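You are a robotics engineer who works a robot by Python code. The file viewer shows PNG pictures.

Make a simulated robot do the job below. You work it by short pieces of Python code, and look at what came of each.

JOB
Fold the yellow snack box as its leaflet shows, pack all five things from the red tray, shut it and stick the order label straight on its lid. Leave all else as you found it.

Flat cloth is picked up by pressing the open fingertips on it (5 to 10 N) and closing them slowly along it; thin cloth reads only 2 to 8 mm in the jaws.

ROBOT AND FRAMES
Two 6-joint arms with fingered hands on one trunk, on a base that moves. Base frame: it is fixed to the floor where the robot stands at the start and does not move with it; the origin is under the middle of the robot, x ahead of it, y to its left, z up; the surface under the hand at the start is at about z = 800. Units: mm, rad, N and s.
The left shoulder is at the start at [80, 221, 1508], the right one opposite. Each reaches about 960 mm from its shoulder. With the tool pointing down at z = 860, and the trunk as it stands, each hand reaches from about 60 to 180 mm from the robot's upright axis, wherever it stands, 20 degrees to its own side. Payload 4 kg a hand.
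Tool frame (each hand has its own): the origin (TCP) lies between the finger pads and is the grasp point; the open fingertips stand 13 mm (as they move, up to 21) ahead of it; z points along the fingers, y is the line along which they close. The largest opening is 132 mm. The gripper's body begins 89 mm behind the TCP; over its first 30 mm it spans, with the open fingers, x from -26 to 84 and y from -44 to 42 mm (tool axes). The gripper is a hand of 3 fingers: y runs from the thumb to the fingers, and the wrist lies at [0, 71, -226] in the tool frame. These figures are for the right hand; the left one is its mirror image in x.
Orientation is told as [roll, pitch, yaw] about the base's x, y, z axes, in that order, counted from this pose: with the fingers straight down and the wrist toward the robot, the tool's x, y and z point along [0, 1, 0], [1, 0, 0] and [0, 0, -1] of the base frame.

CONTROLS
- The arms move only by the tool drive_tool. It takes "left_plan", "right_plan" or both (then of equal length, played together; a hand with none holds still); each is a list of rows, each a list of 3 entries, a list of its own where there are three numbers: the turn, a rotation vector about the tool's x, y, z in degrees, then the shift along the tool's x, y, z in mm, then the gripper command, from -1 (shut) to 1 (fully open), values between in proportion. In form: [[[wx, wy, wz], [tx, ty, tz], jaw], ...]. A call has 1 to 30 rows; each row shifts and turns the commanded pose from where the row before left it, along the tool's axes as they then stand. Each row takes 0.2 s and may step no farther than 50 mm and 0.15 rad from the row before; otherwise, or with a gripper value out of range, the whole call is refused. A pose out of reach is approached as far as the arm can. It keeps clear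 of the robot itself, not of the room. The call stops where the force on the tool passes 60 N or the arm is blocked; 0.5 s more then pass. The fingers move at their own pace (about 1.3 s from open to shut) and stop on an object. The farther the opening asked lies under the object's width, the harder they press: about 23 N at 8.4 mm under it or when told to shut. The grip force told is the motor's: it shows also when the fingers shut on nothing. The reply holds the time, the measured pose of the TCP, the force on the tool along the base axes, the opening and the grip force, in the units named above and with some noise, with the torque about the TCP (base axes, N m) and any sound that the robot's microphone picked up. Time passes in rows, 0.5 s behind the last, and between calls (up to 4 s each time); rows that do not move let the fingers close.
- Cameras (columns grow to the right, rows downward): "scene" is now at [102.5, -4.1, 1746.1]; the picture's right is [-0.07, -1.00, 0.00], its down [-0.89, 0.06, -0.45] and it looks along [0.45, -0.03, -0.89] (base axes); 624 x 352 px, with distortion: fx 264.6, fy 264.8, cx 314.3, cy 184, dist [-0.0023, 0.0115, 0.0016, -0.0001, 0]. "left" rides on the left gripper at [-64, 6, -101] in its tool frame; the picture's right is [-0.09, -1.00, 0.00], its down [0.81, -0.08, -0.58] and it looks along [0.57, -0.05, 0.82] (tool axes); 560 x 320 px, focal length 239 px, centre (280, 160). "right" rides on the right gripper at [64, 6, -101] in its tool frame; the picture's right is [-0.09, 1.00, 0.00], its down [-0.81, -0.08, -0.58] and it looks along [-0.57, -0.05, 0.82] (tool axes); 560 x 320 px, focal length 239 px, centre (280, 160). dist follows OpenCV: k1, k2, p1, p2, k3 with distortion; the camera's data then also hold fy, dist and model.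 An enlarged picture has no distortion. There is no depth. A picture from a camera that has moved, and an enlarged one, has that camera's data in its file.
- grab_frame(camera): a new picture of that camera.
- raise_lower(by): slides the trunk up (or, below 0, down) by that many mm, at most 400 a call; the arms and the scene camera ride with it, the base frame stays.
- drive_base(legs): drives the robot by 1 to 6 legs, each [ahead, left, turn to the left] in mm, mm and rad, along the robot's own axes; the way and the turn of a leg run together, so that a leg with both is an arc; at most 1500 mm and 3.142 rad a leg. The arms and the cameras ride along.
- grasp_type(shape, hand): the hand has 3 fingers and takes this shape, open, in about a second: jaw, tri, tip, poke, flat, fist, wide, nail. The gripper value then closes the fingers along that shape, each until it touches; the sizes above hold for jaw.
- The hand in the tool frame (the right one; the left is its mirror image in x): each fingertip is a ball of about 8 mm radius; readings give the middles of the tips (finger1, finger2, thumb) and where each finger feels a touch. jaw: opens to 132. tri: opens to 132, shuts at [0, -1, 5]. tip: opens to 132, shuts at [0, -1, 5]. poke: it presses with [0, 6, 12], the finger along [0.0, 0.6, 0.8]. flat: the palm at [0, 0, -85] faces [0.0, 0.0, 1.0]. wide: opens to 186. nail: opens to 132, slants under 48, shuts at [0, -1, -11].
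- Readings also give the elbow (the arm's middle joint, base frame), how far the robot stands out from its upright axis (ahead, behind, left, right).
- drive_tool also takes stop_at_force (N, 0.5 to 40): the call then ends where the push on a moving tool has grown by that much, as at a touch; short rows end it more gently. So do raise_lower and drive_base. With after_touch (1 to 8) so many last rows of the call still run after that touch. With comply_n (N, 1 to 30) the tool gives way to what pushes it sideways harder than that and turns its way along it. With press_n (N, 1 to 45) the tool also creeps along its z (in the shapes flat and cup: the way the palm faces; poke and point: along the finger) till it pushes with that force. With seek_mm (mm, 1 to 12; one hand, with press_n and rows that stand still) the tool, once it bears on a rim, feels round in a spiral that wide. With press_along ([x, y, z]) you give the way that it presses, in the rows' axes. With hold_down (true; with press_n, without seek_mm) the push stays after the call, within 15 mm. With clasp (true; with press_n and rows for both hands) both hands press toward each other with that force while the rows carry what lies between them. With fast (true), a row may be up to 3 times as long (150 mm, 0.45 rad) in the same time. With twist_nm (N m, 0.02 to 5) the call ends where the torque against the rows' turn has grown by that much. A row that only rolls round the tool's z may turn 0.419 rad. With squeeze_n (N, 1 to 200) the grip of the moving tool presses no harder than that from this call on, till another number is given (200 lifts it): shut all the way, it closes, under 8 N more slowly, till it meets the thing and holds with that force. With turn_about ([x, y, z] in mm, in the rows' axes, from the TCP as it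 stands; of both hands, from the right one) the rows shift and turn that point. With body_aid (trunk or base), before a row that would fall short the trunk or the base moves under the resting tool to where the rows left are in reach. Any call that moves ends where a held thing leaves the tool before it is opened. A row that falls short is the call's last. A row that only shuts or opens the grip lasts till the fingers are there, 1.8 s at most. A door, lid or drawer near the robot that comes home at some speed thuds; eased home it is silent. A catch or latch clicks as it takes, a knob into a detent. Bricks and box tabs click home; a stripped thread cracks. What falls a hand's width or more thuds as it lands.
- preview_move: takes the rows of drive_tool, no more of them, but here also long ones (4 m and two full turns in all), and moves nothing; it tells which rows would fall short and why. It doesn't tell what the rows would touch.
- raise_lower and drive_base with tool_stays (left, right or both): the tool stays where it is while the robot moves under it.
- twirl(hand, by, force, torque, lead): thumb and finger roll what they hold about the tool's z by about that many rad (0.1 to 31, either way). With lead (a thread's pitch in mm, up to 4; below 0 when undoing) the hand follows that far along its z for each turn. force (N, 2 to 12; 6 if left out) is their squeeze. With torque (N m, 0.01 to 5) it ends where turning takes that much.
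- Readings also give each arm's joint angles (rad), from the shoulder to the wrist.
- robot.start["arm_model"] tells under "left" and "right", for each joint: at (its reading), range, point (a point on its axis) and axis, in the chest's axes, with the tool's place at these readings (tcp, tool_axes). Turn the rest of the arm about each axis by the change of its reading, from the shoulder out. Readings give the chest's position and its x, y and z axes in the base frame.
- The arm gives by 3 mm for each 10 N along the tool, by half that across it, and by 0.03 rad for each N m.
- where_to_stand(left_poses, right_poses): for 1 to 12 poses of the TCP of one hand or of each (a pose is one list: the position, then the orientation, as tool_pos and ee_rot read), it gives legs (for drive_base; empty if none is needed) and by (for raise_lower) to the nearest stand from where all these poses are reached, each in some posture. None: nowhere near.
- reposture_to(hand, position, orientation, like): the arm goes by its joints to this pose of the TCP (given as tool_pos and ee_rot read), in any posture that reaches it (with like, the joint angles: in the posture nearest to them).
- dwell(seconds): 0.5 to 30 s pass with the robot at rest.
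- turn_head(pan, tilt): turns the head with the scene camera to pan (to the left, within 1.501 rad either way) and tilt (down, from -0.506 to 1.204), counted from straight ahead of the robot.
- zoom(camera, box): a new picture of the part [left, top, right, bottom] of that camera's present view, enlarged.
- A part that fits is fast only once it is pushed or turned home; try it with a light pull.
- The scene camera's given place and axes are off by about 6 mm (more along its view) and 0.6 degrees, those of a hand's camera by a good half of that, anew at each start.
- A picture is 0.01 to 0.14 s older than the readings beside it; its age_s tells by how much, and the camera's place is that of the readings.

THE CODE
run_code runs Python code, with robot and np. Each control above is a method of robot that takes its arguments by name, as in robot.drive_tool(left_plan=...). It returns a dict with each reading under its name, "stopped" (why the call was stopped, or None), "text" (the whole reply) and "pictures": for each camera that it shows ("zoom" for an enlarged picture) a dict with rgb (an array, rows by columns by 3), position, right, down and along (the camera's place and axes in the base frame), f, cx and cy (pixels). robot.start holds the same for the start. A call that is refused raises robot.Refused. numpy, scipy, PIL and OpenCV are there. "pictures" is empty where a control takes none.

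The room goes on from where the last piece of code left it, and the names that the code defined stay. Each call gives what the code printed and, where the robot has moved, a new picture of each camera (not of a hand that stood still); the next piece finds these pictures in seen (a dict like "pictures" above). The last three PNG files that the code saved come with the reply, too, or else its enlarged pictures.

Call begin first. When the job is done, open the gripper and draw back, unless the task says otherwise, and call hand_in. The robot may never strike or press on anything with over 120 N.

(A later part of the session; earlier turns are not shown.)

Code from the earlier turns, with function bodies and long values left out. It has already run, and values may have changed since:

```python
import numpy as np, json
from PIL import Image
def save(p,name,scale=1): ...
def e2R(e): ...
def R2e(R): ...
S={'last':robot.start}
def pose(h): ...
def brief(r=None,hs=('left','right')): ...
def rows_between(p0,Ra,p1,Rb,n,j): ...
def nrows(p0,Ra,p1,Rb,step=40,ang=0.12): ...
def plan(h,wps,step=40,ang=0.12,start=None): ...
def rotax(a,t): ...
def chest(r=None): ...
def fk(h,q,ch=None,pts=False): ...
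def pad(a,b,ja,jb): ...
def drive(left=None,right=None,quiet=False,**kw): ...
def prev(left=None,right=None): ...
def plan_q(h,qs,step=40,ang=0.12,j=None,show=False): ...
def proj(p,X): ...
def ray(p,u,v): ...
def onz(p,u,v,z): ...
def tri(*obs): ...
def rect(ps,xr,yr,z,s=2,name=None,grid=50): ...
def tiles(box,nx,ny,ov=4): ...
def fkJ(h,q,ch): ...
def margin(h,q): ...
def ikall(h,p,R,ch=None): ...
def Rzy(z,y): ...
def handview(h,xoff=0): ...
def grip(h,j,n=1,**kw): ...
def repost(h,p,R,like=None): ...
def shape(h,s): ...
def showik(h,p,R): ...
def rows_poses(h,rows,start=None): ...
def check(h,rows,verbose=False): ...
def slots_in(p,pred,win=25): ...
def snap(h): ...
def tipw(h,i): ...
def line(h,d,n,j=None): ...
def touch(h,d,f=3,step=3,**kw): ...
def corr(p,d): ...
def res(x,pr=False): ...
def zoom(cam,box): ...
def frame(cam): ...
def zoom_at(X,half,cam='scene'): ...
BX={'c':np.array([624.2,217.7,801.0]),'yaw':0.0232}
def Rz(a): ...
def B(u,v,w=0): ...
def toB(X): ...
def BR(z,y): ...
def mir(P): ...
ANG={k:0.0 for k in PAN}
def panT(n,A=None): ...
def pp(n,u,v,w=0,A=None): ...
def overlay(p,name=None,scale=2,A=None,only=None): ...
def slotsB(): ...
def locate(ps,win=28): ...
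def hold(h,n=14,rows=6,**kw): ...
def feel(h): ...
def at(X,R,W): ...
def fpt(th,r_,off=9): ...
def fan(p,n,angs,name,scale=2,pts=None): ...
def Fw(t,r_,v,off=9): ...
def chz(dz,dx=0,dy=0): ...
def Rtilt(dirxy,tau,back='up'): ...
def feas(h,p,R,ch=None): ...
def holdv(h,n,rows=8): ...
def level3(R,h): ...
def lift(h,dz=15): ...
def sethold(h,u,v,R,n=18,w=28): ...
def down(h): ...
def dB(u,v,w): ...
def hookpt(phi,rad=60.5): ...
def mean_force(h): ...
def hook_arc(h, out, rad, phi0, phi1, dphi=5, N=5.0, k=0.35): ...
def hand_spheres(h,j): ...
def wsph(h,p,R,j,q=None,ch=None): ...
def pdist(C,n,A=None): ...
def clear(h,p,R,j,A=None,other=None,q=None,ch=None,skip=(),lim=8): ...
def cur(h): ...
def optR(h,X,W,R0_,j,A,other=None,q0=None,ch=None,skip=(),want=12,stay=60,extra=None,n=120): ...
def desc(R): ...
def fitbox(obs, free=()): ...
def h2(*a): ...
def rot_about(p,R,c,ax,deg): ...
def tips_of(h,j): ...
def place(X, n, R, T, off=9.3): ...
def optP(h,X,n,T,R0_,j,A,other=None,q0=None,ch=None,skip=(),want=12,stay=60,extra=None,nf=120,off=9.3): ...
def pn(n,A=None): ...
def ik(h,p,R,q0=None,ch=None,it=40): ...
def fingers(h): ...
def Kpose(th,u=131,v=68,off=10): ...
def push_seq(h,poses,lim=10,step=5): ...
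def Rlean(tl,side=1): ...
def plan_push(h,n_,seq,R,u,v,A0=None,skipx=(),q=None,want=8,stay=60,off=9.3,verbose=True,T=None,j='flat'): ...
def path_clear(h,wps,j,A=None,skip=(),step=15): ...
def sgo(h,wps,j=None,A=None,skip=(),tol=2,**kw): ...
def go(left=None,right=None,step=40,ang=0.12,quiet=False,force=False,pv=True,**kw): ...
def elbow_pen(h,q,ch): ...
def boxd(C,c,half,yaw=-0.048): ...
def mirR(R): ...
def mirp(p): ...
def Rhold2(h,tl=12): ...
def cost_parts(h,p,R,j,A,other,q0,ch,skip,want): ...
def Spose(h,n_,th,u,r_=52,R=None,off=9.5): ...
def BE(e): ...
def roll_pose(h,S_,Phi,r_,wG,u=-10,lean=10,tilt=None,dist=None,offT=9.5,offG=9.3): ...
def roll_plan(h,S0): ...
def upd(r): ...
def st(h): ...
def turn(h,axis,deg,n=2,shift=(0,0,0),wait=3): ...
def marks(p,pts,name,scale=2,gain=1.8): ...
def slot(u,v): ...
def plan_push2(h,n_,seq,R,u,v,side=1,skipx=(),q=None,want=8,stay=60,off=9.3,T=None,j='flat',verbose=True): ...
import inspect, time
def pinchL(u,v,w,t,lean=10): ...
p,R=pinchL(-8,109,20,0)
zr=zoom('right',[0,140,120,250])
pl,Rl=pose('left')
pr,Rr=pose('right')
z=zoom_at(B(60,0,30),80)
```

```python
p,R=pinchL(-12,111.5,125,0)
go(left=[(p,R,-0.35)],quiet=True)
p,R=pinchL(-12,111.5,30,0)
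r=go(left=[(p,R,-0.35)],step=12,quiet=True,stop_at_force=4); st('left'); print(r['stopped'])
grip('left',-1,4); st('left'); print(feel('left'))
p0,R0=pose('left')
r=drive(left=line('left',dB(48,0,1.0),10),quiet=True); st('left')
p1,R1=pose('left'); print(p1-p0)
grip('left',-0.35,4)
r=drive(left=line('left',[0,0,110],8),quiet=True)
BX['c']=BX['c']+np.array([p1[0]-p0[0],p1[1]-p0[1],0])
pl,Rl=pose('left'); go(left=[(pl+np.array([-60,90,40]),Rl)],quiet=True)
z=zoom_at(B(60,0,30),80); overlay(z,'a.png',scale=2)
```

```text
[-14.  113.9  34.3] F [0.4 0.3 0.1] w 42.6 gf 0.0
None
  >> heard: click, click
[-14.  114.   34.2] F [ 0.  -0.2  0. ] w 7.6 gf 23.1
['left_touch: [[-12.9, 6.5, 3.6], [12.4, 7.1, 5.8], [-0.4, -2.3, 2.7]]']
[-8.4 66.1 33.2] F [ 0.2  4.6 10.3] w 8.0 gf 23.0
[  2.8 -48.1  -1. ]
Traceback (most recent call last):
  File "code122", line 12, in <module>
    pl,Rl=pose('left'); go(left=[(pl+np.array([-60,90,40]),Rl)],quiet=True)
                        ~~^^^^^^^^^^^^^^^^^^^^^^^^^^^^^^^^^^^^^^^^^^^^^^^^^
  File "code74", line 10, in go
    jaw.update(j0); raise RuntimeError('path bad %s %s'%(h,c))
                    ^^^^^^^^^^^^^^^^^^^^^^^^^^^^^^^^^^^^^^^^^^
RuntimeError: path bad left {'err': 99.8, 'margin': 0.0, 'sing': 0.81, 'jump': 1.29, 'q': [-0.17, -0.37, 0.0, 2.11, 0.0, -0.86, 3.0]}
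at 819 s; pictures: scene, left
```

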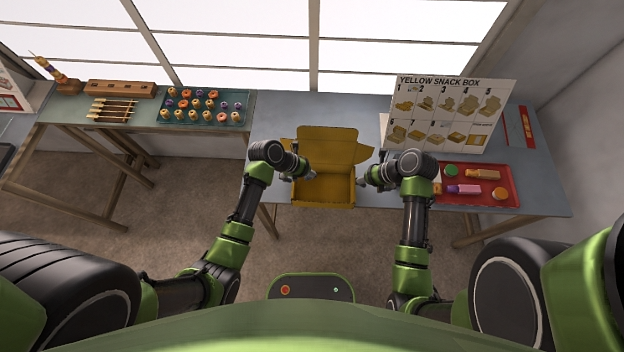

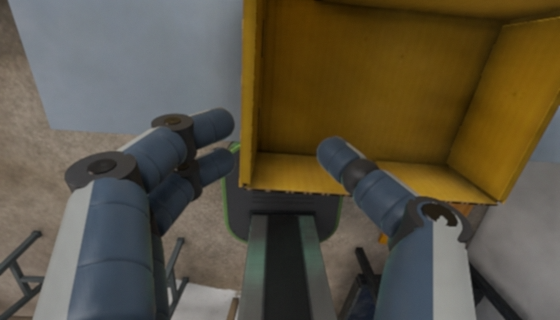

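```python
R0=np.array([[0,1,0],[1,0,0],[0,0,-1.]])
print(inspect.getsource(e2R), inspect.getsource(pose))
import types
used=set()
def names(co):
    s=set(co.co_names)
    for c in co.co_consts:
        if isinstance(c,types.CodeType): s|=names(c)
    return s
for k_,f_ in list(globals().items()):
    if isinstance(f_,types.FunctionType) and f_.__globals__ is globals(): used|=names(f_.__code__)
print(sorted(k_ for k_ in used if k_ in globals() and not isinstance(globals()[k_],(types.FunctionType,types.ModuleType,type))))
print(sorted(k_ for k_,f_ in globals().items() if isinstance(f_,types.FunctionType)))
st('left'); print(np.round(Rz(BX['yaw']).T@pose('left')[1],2), S['last']['left_joint angles'])
pl,Rl=pose('left'); go(left=[(pl+np.array([-30,110,40]),Rl)],quiet=True)
z=zoom_at(B(60,0,30),80); overlay(z,'a.png',scale=2)
```

```text
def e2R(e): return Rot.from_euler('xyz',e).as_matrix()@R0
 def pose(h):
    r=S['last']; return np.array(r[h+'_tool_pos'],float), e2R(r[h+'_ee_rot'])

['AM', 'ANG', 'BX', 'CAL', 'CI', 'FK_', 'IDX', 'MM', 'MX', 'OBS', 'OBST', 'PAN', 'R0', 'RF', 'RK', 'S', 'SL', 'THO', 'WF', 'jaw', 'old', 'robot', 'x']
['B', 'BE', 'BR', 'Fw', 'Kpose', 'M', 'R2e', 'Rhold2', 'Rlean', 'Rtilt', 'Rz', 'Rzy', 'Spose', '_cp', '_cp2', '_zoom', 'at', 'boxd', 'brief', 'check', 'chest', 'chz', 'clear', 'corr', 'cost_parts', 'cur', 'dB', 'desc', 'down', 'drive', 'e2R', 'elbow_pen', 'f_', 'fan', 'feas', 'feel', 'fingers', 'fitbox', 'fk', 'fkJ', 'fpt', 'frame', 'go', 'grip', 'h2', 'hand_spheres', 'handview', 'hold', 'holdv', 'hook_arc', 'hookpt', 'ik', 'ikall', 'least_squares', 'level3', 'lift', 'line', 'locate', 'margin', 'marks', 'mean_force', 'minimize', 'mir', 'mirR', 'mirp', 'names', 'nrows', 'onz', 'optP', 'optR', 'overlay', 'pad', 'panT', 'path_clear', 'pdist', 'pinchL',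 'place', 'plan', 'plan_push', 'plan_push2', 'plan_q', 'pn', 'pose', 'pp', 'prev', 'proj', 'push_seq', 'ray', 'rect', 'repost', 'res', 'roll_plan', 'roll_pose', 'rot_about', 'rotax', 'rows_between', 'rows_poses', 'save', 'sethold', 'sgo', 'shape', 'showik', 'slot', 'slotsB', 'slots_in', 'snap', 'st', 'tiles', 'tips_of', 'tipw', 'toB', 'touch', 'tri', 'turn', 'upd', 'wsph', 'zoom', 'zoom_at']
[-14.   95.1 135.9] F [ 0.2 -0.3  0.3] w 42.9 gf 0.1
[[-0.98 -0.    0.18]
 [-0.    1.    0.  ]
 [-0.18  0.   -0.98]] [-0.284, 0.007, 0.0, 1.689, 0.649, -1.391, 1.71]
at 821 s; pictures: scene, left, a.png
```

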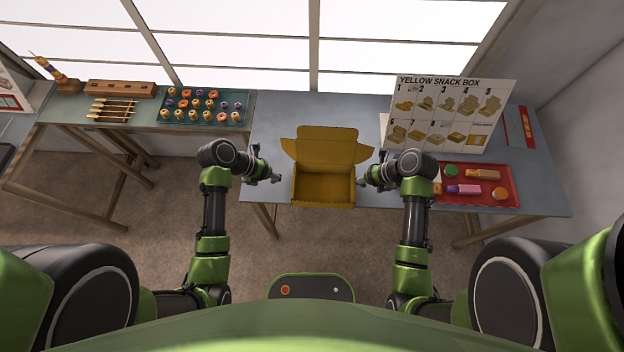

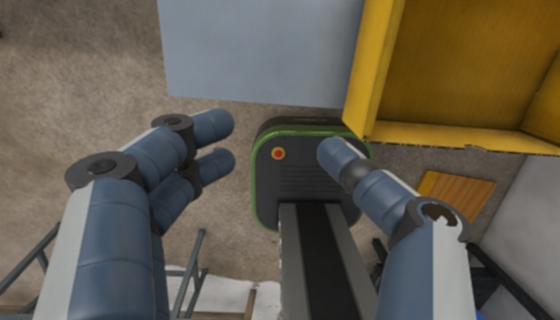

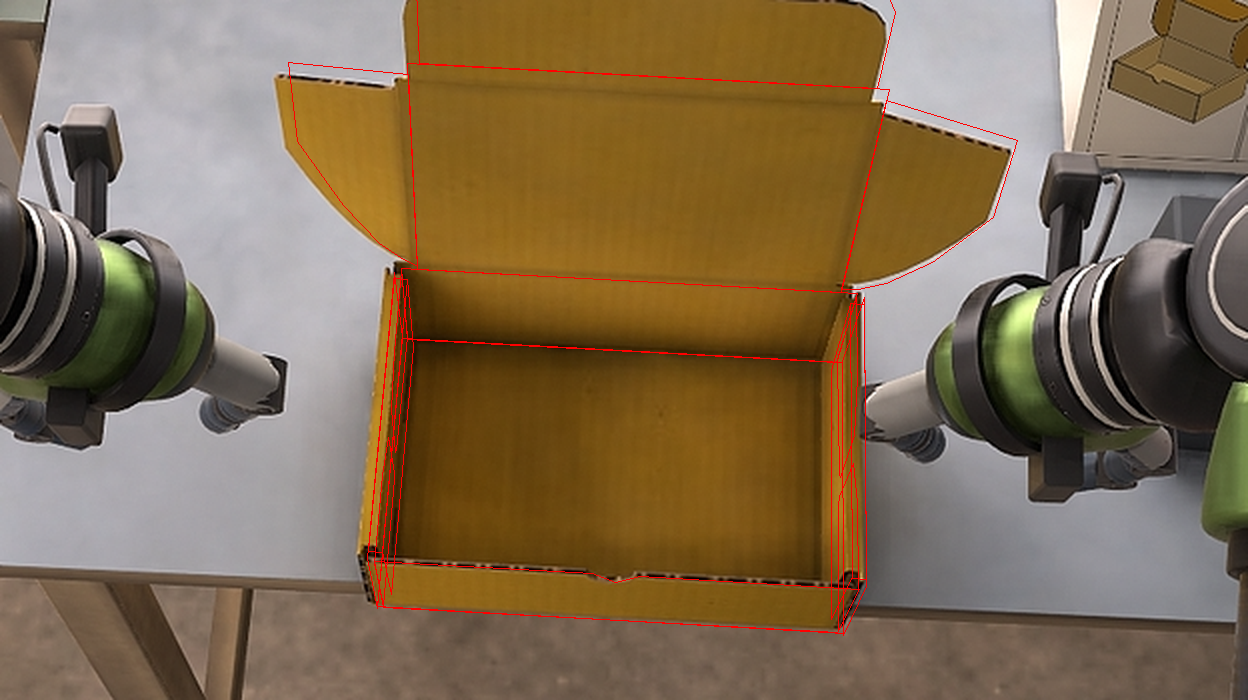

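```python
BX['c']=BX['c']+np.array([0,3,0.])
sgo('right',[(B(-10,-20,125),Rhold2('right'),0.3)],quiet=True)
c=frame('right'); save(c,'a.png')
z1=zoom_at(B(0,108,5),110,'right'); marks(z1,[slot(-39,110),slot(39,110)],'b.png',scale=1.5)
z2=zoom_at(B(0,-108,5),110,'right'); marks(z2,[slot(-39,-110),slot(39,-110)],'c.png',scale=1.5)
```

```text
at 822 s; pictures: scene, right, a.png, b.png, c.png
```

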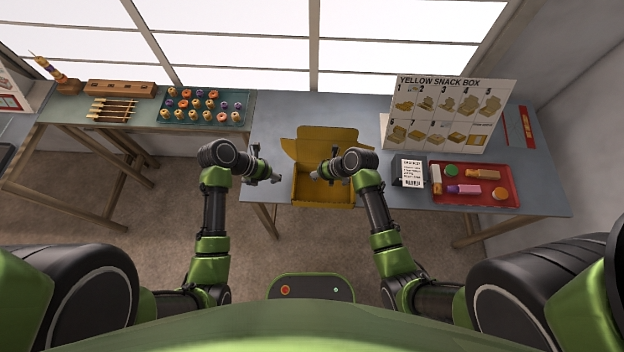

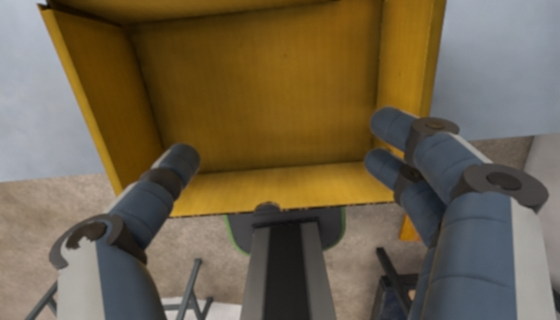

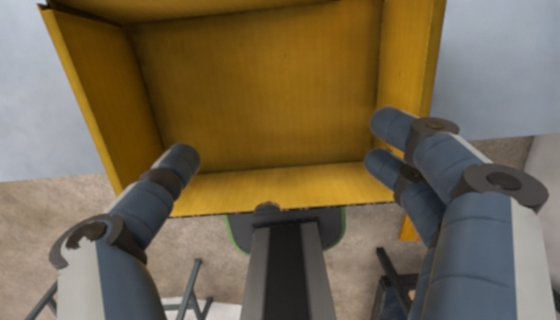

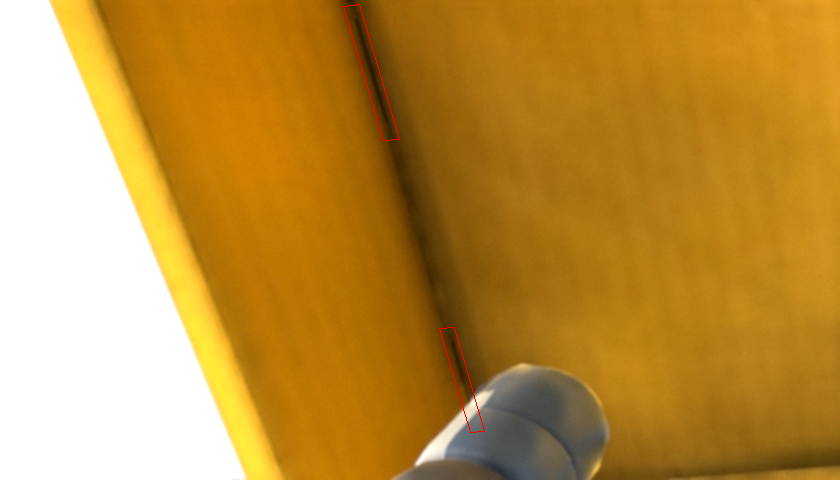

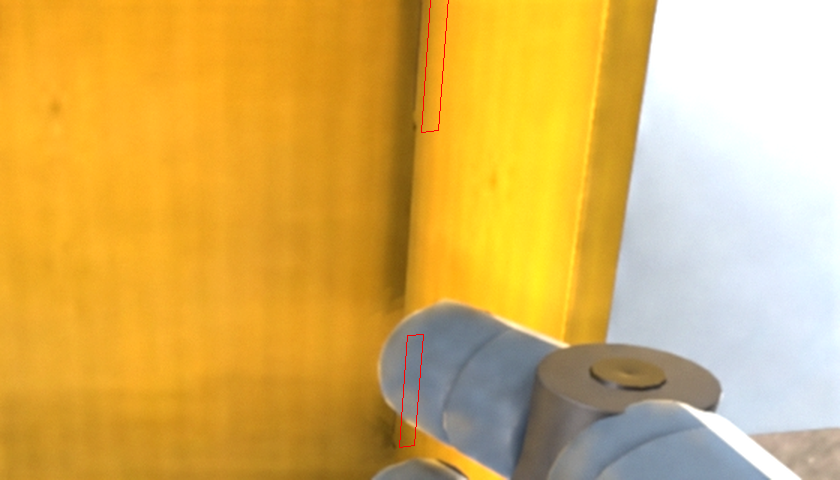

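```python
sgo('right',[(B(-10,25,110),Rhold2('right'),-0.8),(B(-10,25,50),Rhold2('right'),-0.8)],quiet=True)
z2=zoom_at(B(0,-108,5),90,'right'); marks(z2,[],'a.png',scale=1.6)
sgo('right',[(B(-10,-35,50),Rhold2('right'),-0.8)],quiet=True)
z1=zoom_at(B(0,108,5),90,'right'); marks(z1,[],'b.png',scale=1.6)
z1=zoom_at(B(39,108,3),45,'right'); marks(z1,[],'c.png',scale=1.6)
```

```text
at 824 s; pictures: scene, right, a.png, b.png, c.png
```

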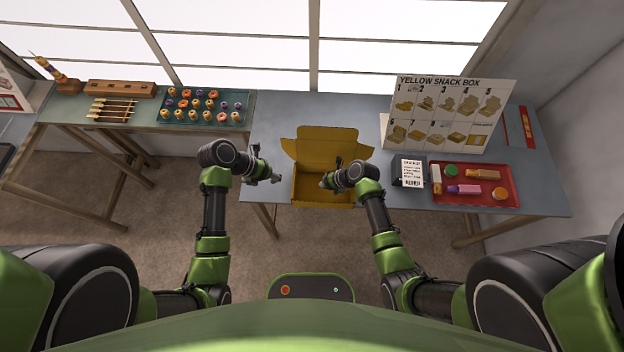

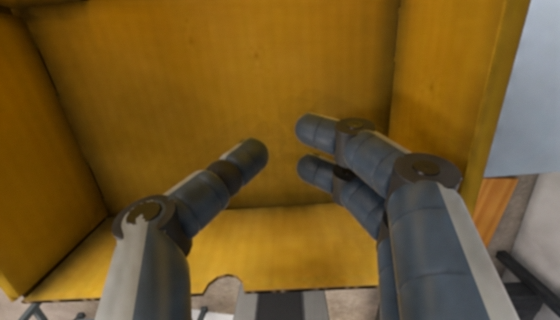

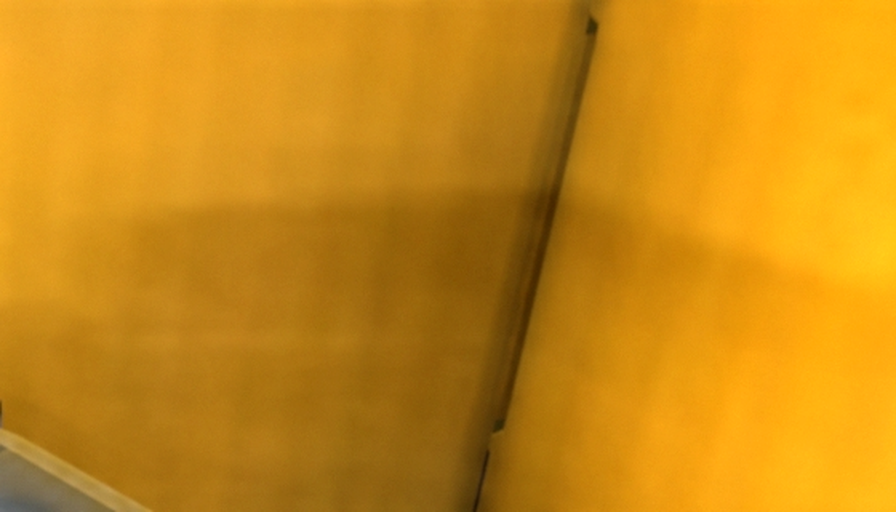

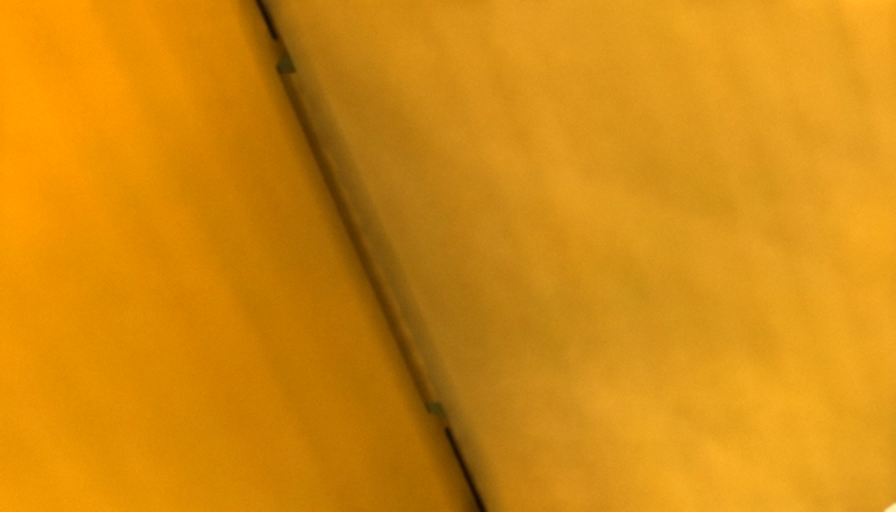

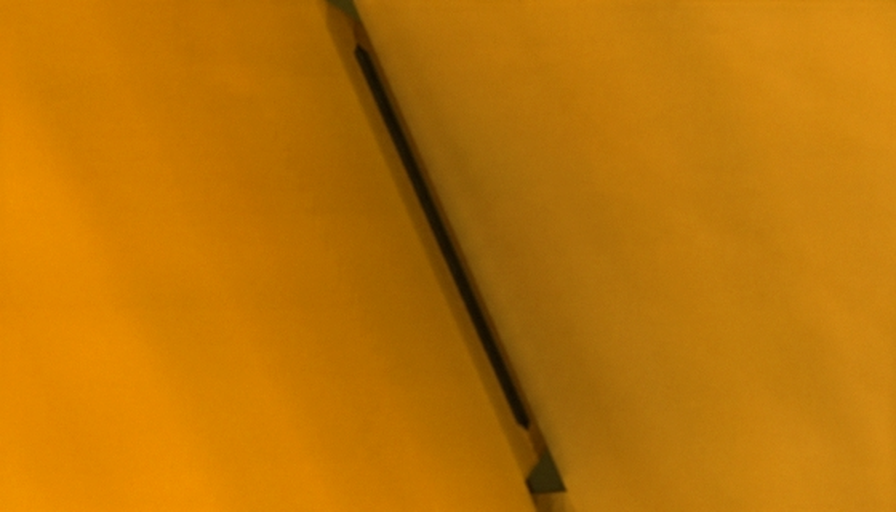

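```python
Rp=rotax([0,0,1],np.radians(-6.0))@Rhold2('right') if False else None
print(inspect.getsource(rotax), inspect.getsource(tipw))
sgo('right',[(B(-10,0,110),Rhold2('right'),-0.8),(B(-115,0,110),Rhold2('right'),0.5)],quiet=True)
print(np.round([toB(tipw('right',i)) for i in range(3)],1).tolist())
Rp=Rz(np.radians(-5.7))@Rhold2('right')
sgo('right',[(B(-115,0,30),Rp,0.5)],quiet=True)
T_=np.array([toB(tipw('right',i)) for i in range(3)]); print(np.round(T_,1).tolist())
```

```text
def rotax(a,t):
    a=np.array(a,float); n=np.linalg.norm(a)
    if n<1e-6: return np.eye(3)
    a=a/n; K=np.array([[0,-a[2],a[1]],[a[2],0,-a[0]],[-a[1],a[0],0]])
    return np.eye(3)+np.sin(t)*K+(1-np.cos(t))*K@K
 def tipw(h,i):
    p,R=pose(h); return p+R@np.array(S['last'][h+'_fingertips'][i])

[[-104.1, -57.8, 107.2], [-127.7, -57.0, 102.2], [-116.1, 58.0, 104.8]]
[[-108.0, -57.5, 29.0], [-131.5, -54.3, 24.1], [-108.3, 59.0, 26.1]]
at 827 s; pictures: scene, right
```

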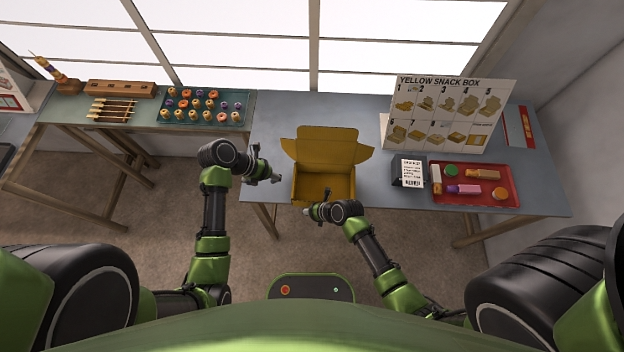

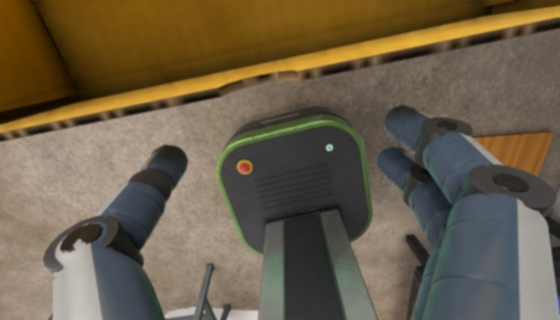

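```python
r=drive(right=line('right',dB(24+48,0,0),14),quiet=True,stop_at_force=5); st('right'); print(r['stopped'])
BX['c']=BX['c']+dB(48,0,0)
r=drive(right=line('right',dB(-20,0,0),2)+line('right',[0,0,130],6),quiet=True); st('right')
pr,Rr=pose('right'); go(right=[(pr+np.array([0,-120,20]),Rr)],quiet=True)
z=zoom_at(B(60,0,30),80); overlay(z,'a.png',scale=2)
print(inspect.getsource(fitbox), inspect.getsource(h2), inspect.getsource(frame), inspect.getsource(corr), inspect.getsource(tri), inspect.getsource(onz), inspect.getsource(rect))
```

```text
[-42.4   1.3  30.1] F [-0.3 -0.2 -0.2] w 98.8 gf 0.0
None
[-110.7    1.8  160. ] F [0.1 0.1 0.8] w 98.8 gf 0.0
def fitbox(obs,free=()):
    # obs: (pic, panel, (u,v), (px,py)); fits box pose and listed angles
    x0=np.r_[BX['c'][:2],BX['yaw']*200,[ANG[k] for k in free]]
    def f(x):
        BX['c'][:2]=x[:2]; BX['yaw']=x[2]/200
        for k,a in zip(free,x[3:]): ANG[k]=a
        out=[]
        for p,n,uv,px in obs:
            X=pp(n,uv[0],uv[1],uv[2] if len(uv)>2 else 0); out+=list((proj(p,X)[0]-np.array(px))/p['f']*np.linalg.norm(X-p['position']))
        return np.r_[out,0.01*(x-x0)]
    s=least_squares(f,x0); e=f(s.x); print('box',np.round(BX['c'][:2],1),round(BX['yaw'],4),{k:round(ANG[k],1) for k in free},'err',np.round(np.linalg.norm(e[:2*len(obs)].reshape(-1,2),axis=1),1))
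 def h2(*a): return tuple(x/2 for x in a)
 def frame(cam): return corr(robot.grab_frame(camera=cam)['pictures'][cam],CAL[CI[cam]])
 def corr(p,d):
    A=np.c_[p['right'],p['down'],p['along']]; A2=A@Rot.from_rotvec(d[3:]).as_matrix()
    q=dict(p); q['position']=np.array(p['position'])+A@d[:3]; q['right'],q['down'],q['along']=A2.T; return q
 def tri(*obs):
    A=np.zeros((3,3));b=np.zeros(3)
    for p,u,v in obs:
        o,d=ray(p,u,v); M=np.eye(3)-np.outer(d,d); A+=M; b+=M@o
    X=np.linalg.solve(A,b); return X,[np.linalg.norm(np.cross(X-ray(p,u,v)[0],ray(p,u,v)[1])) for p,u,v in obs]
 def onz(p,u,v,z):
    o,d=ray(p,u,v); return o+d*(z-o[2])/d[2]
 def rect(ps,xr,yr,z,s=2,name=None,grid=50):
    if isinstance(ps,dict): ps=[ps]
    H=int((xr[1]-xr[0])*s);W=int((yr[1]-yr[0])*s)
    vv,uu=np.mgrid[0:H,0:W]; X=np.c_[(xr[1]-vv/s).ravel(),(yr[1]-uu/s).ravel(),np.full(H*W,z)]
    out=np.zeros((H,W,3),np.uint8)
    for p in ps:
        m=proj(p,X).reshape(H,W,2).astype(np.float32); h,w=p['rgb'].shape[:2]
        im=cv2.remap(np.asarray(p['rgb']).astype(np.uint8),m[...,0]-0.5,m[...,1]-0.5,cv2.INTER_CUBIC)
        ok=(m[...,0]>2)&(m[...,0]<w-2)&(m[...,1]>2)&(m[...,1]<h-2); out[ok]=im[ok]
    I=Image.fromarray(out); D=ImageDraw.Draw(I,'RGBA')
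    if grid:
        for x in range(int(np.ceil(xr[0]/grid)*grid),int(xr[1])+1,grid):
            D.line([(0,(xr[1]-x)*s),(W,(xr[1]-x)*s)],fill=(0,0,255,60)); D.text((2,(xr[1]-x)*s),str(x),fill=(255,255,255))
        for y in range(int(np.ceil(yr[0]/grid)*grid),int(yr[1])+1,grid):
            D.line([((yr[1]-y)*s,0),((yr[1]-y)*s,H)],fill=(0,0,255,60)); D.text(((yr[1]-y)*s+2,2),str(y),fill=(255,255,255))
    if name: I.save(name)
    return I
at 834 s; pictures: scene, right, a.png
```

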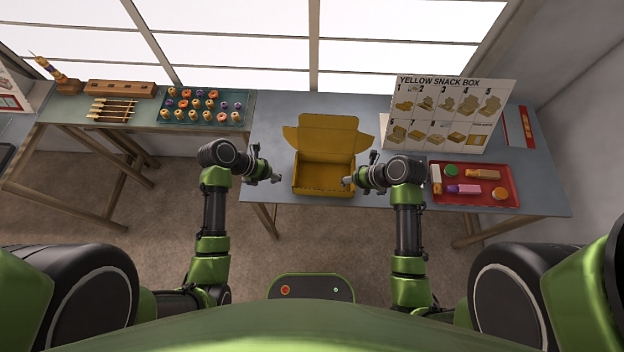

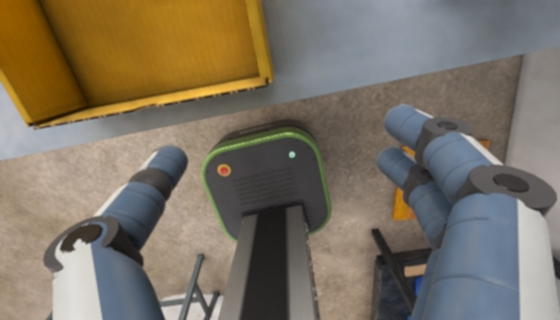

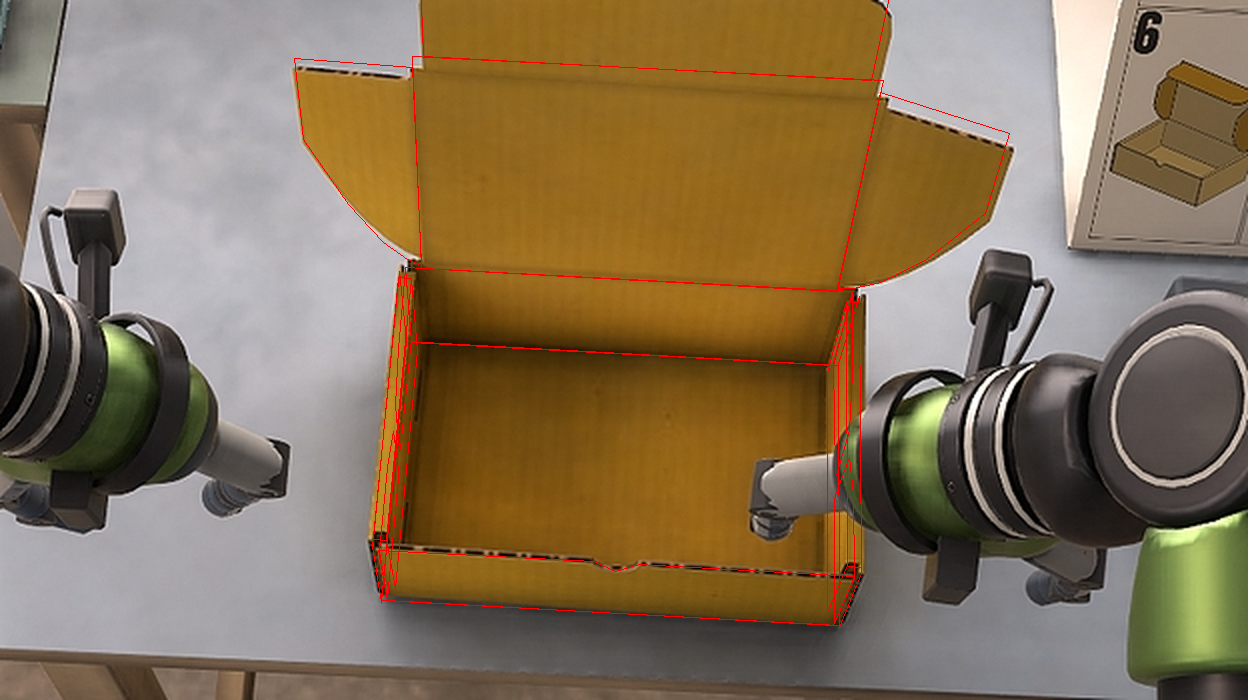

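```python
pr,Rr=pose('right'); pl,Rl=pose('left')
go(right=[(np.array([440,-60,1010.]),Rr)],left=[(np.array([430,480,1010.]),Rl)],quiet=True)
r=upd(robot.drive_base(legs=[[30,-300,0]])); print(r['stopped'],r['robot x, y, heading'],pose('left')[0],pose('right')[0])
z=zoom_at(np.array([760,-290,880.]),62); save(z,'a.png')
z=zoom_at(np.array([560,-400,810.]),62); save(z,'b.png')
```

```text
None [60.8, -70.6, 0.003] [ 460.   182.2 1006.3] [ 469.7 -354.8 1009.5]
at 838 s; pictures: scene, right, left, a.png, b.png
```

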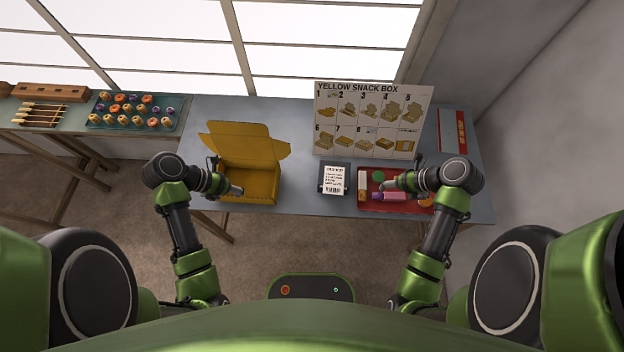

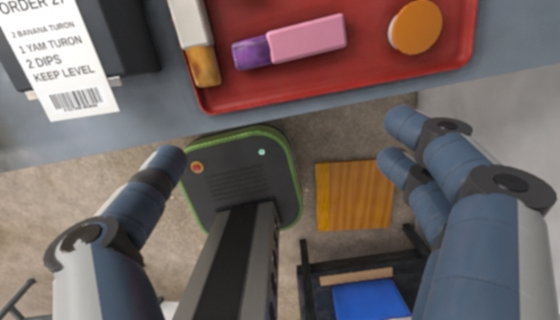

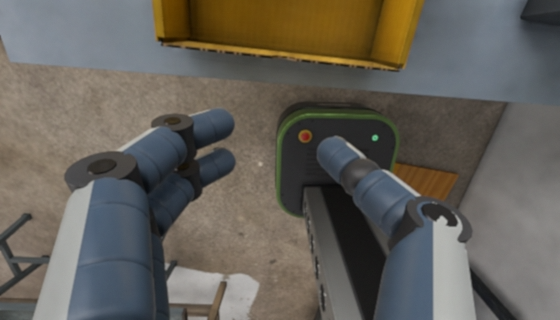

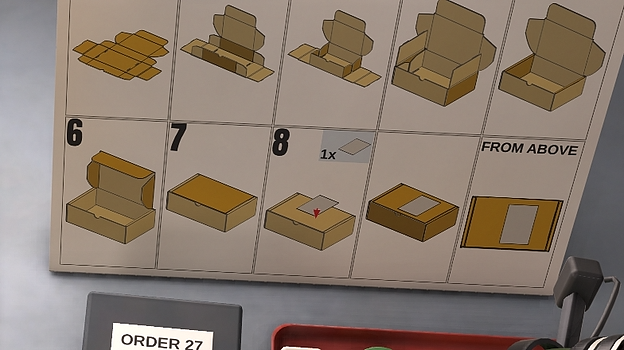

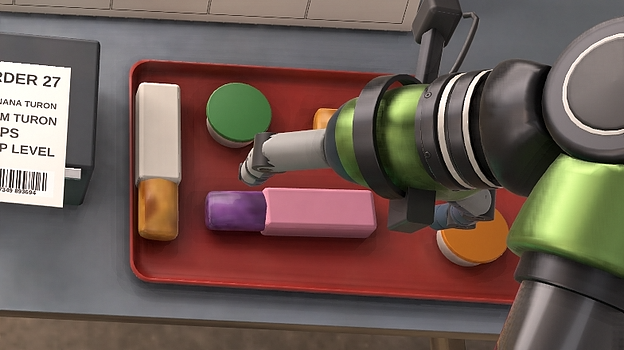

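```python
Rv=Rzy([np.sin(np.radians(30)),0,-np.cos(np.radians(30))],[0,-1,0])
go(right=[(np.array([540,-330,990.]),Rv,1.0)],quiet=True); V1=frame('right')
go(right=[(np.array([540,-500,990.]),Rv,1.0)],quiet=True); V2=frame('right')
go(right=[(np.array([400,-520,1010.]),Rv,1.0)],quiet=True)
ZT=zoom_at(np.array([560,-410,820.]),54)
def big(p,name,s=2):
    I=Image.fromarray(np.asarray(p['rgb']).astype(np.uint8)); I.resize((I.width*s,I.height*s),Image.LANCZOS).save(name)
big(V1,'a.png'); big(V2,'b.png'); big(ZT,'c.png')
```

```text
Traceback (most recent call last):
  File "code129", line 4, in <module>
    go(right=[(np.array([400,-520,1010.]),Rv,1.0)],quiet=True)
    ~~^^^^^^^^^^^^^^^^^^^^^^^^^^^^^^^^^^^^^^^^^^^^^^^^^^^^^^^^
  File "code74", line 10, in go
    jaw.update(j0); raise RuntimeError('path bad %s %s'%(h,c))
                    ^^^^^^^^^^^^^^^^^^^^^^^^^^^^^^^^^^^^^^^^^^
RuntimeError: path bad right {'err': 38.5, 'margin': 0.0, 'sing': 1.95, 'jump': 0.08, 'q': [1.06, -0.2, 0.0, 1.99, 0.83, -2.01, 0.65]}
at 841 s; pictures: scene, right
```

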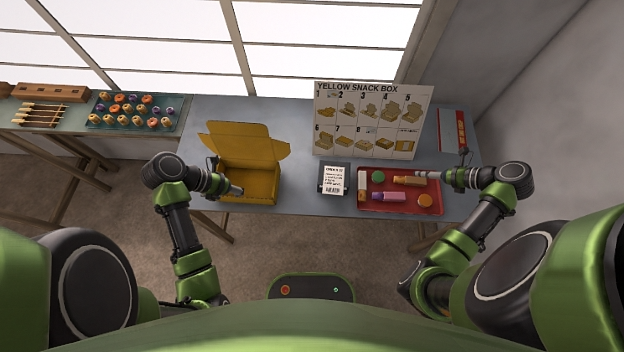

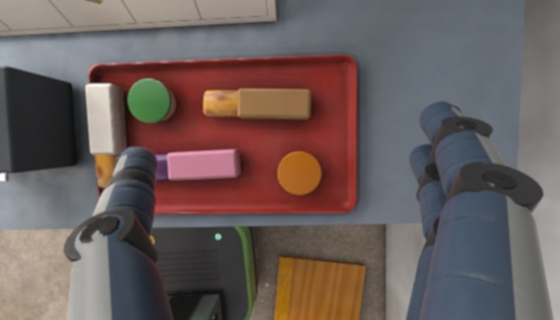

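```python
ZT=zoom_at(np.array([560,-410,820.]),54)
def big(p,name,s=2):
    I=Image.fromarray(np.asarray(p['rgb']).astype(np.uint8)); I.resize((I.width*s,I.height*s),Image.LANCZOS).save(name)
V2z=zoom('right',[70,45,370,217])
big(V1,'a.png'); big(V2z,'b.png'); big(ZT,'c.png')
```

```text
at 841 s; pictures: a.png, b.png, c.png
```

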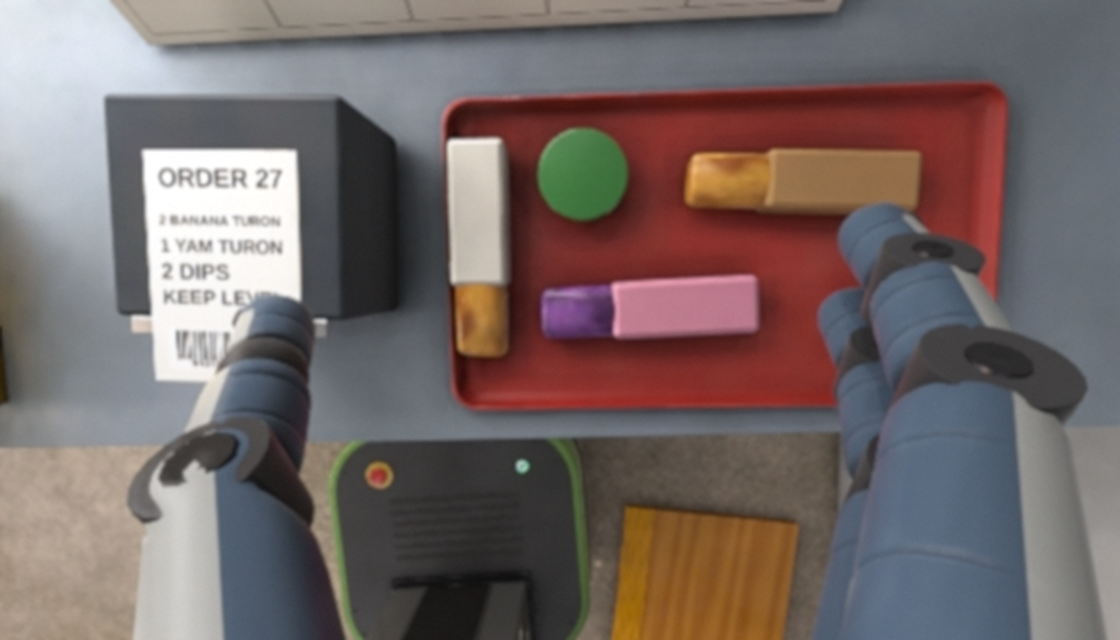

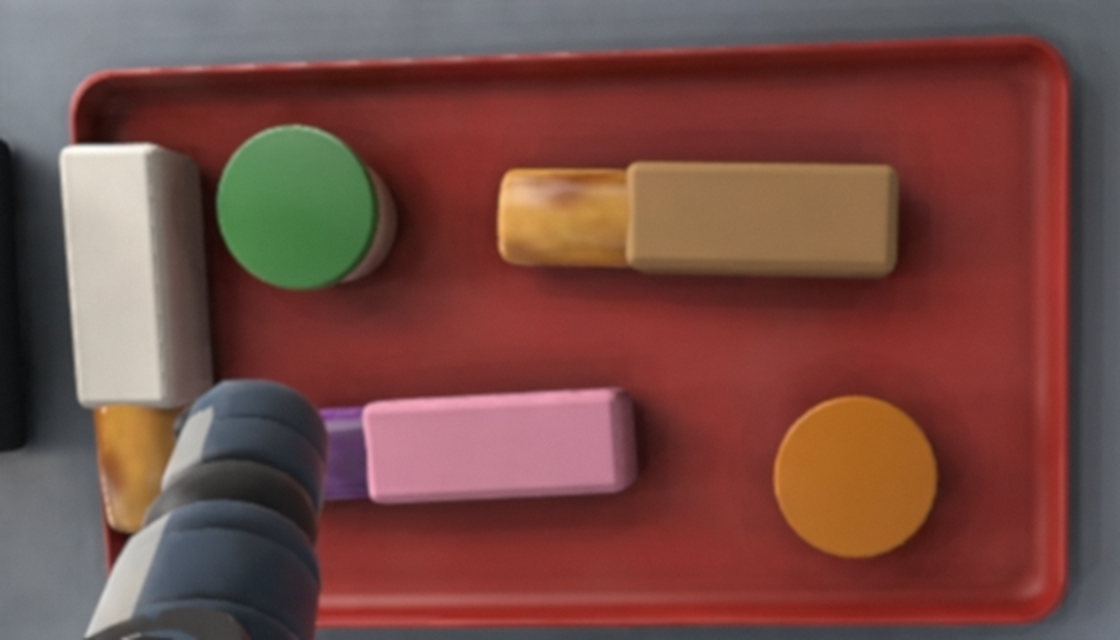

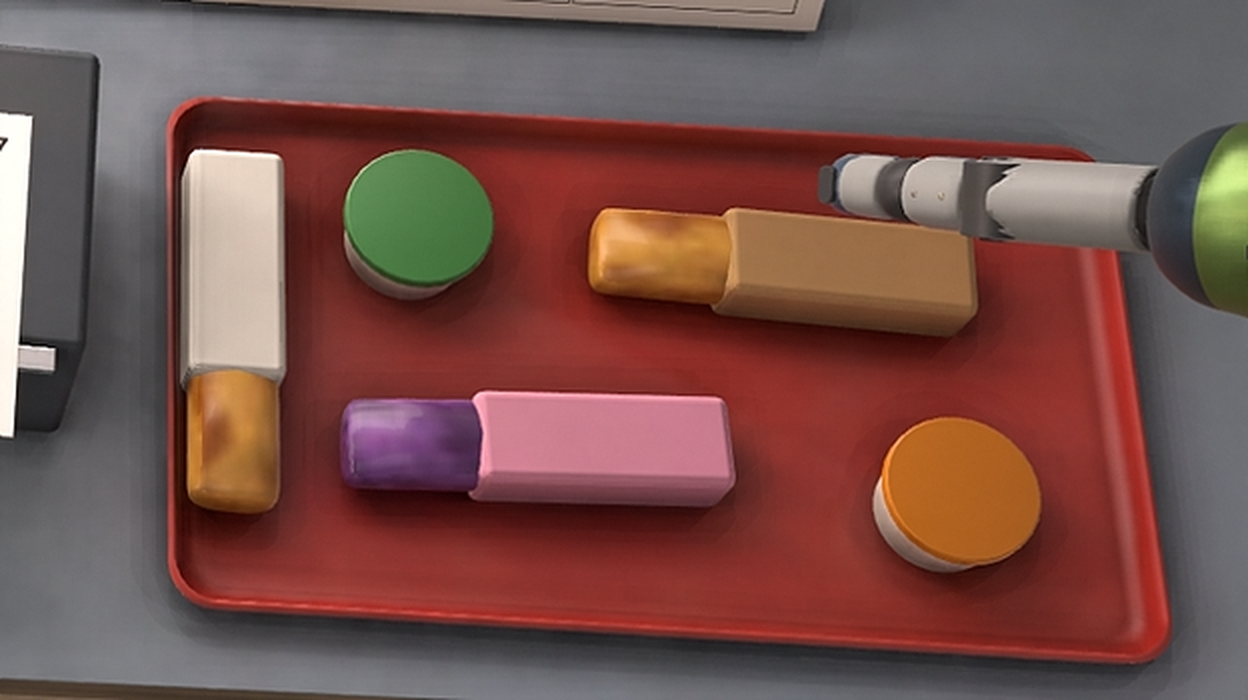

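```python
def T3(a=None,b=None,c=None):
    o=[]
    if a: o.append((V1,a[0]/2,a[1]/2))
    if b: o.append((V2z,b[0]/2,b[1]/2))
    if c: o.append((ZT,c[0]/2,c[1]/2))
    X,e=tri(*o); return np.round(X,1),np.round(e,1)
print('green',T3((583,173),(297,206),(419,214)))
print('orange',T3(None,(856,476),(962,488)))
print('white TL',T3((448,140),(63,147),(190,152)),'TR',T3((503,139),(154,145),(281,155)),'BL',T3((450,283),(79,404),(190,366)),'BR',T3((505,283),(164,405),(280,372)))
print('pink TR',T3((757,276),(620,389),(724,398)),'BR',T3((759,331),(622,490),(730,484)),'TL',T3((615,282),(365,403),(482,392)),'BL',T3((617,337),(371,501),(484,479)))
print('brown TR',T3((921,152),(897,166),None),'TL',T3((772,150),(630,162),(733,210)),'BR',T3((919,206),(896,262),(975,312)))
I1=rect([V1],(430,680),(-620,-220),836,s=3); I2=rect([V2z],(430,680),(-620,-220),836,s=3); I3=rect([ZT],(430,680),(-620,-220),836,s=3)
I1.save('a.png'); I2.save('b.png'); I3.save('c.png')
```

```text
green (array([ 606.5, -342.1,  828. ]), array([1. , 0.7, 0.9]))
orange (array([ 506.9, -512.6,  829.5]), array([0.1, 0.1]))
white TL (array([ 632.4, -265.5,  825. ]), array([0.8, 0.4, 0.4])) TR (array([ 630. , -297.2,  826.4]), array([0.4, 0.4, 0.7])) BL (array([ 550.1, -259.4,  827.1]), array([1.3, 1.2, 0.9])) BR (array([ 547.5, -290.4,  828.4]), array([0.5, 0.6, 0.9]))
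pink TR (array([ 540.1, -439. ,  824.4]), array([1.4, 0.4, 1.1])) BR (array([ 508.1, -436.8,  827. ]), array([0.6, 0.8, 0.9])) TL (array([ 542.2, -356.4,  826.8]), array([1.4, 0.1, 1.3])) BL (array([ 510.4, -354.5,  827.1]), array([0.5, 0.2, 0.4]))
brown TR (array([ 602.1, -532.6,  822.4]), array([0., 0.])) TL (array([ 609.9, -450.1,  826.7]), array([1.7, 0.3, 1.8])) BR (array([ 572.3, -530. ,  824.7]), array([0.6, 0.2, 0.5]))
at 841 s; pictures: a.png, b.png, c.png
```

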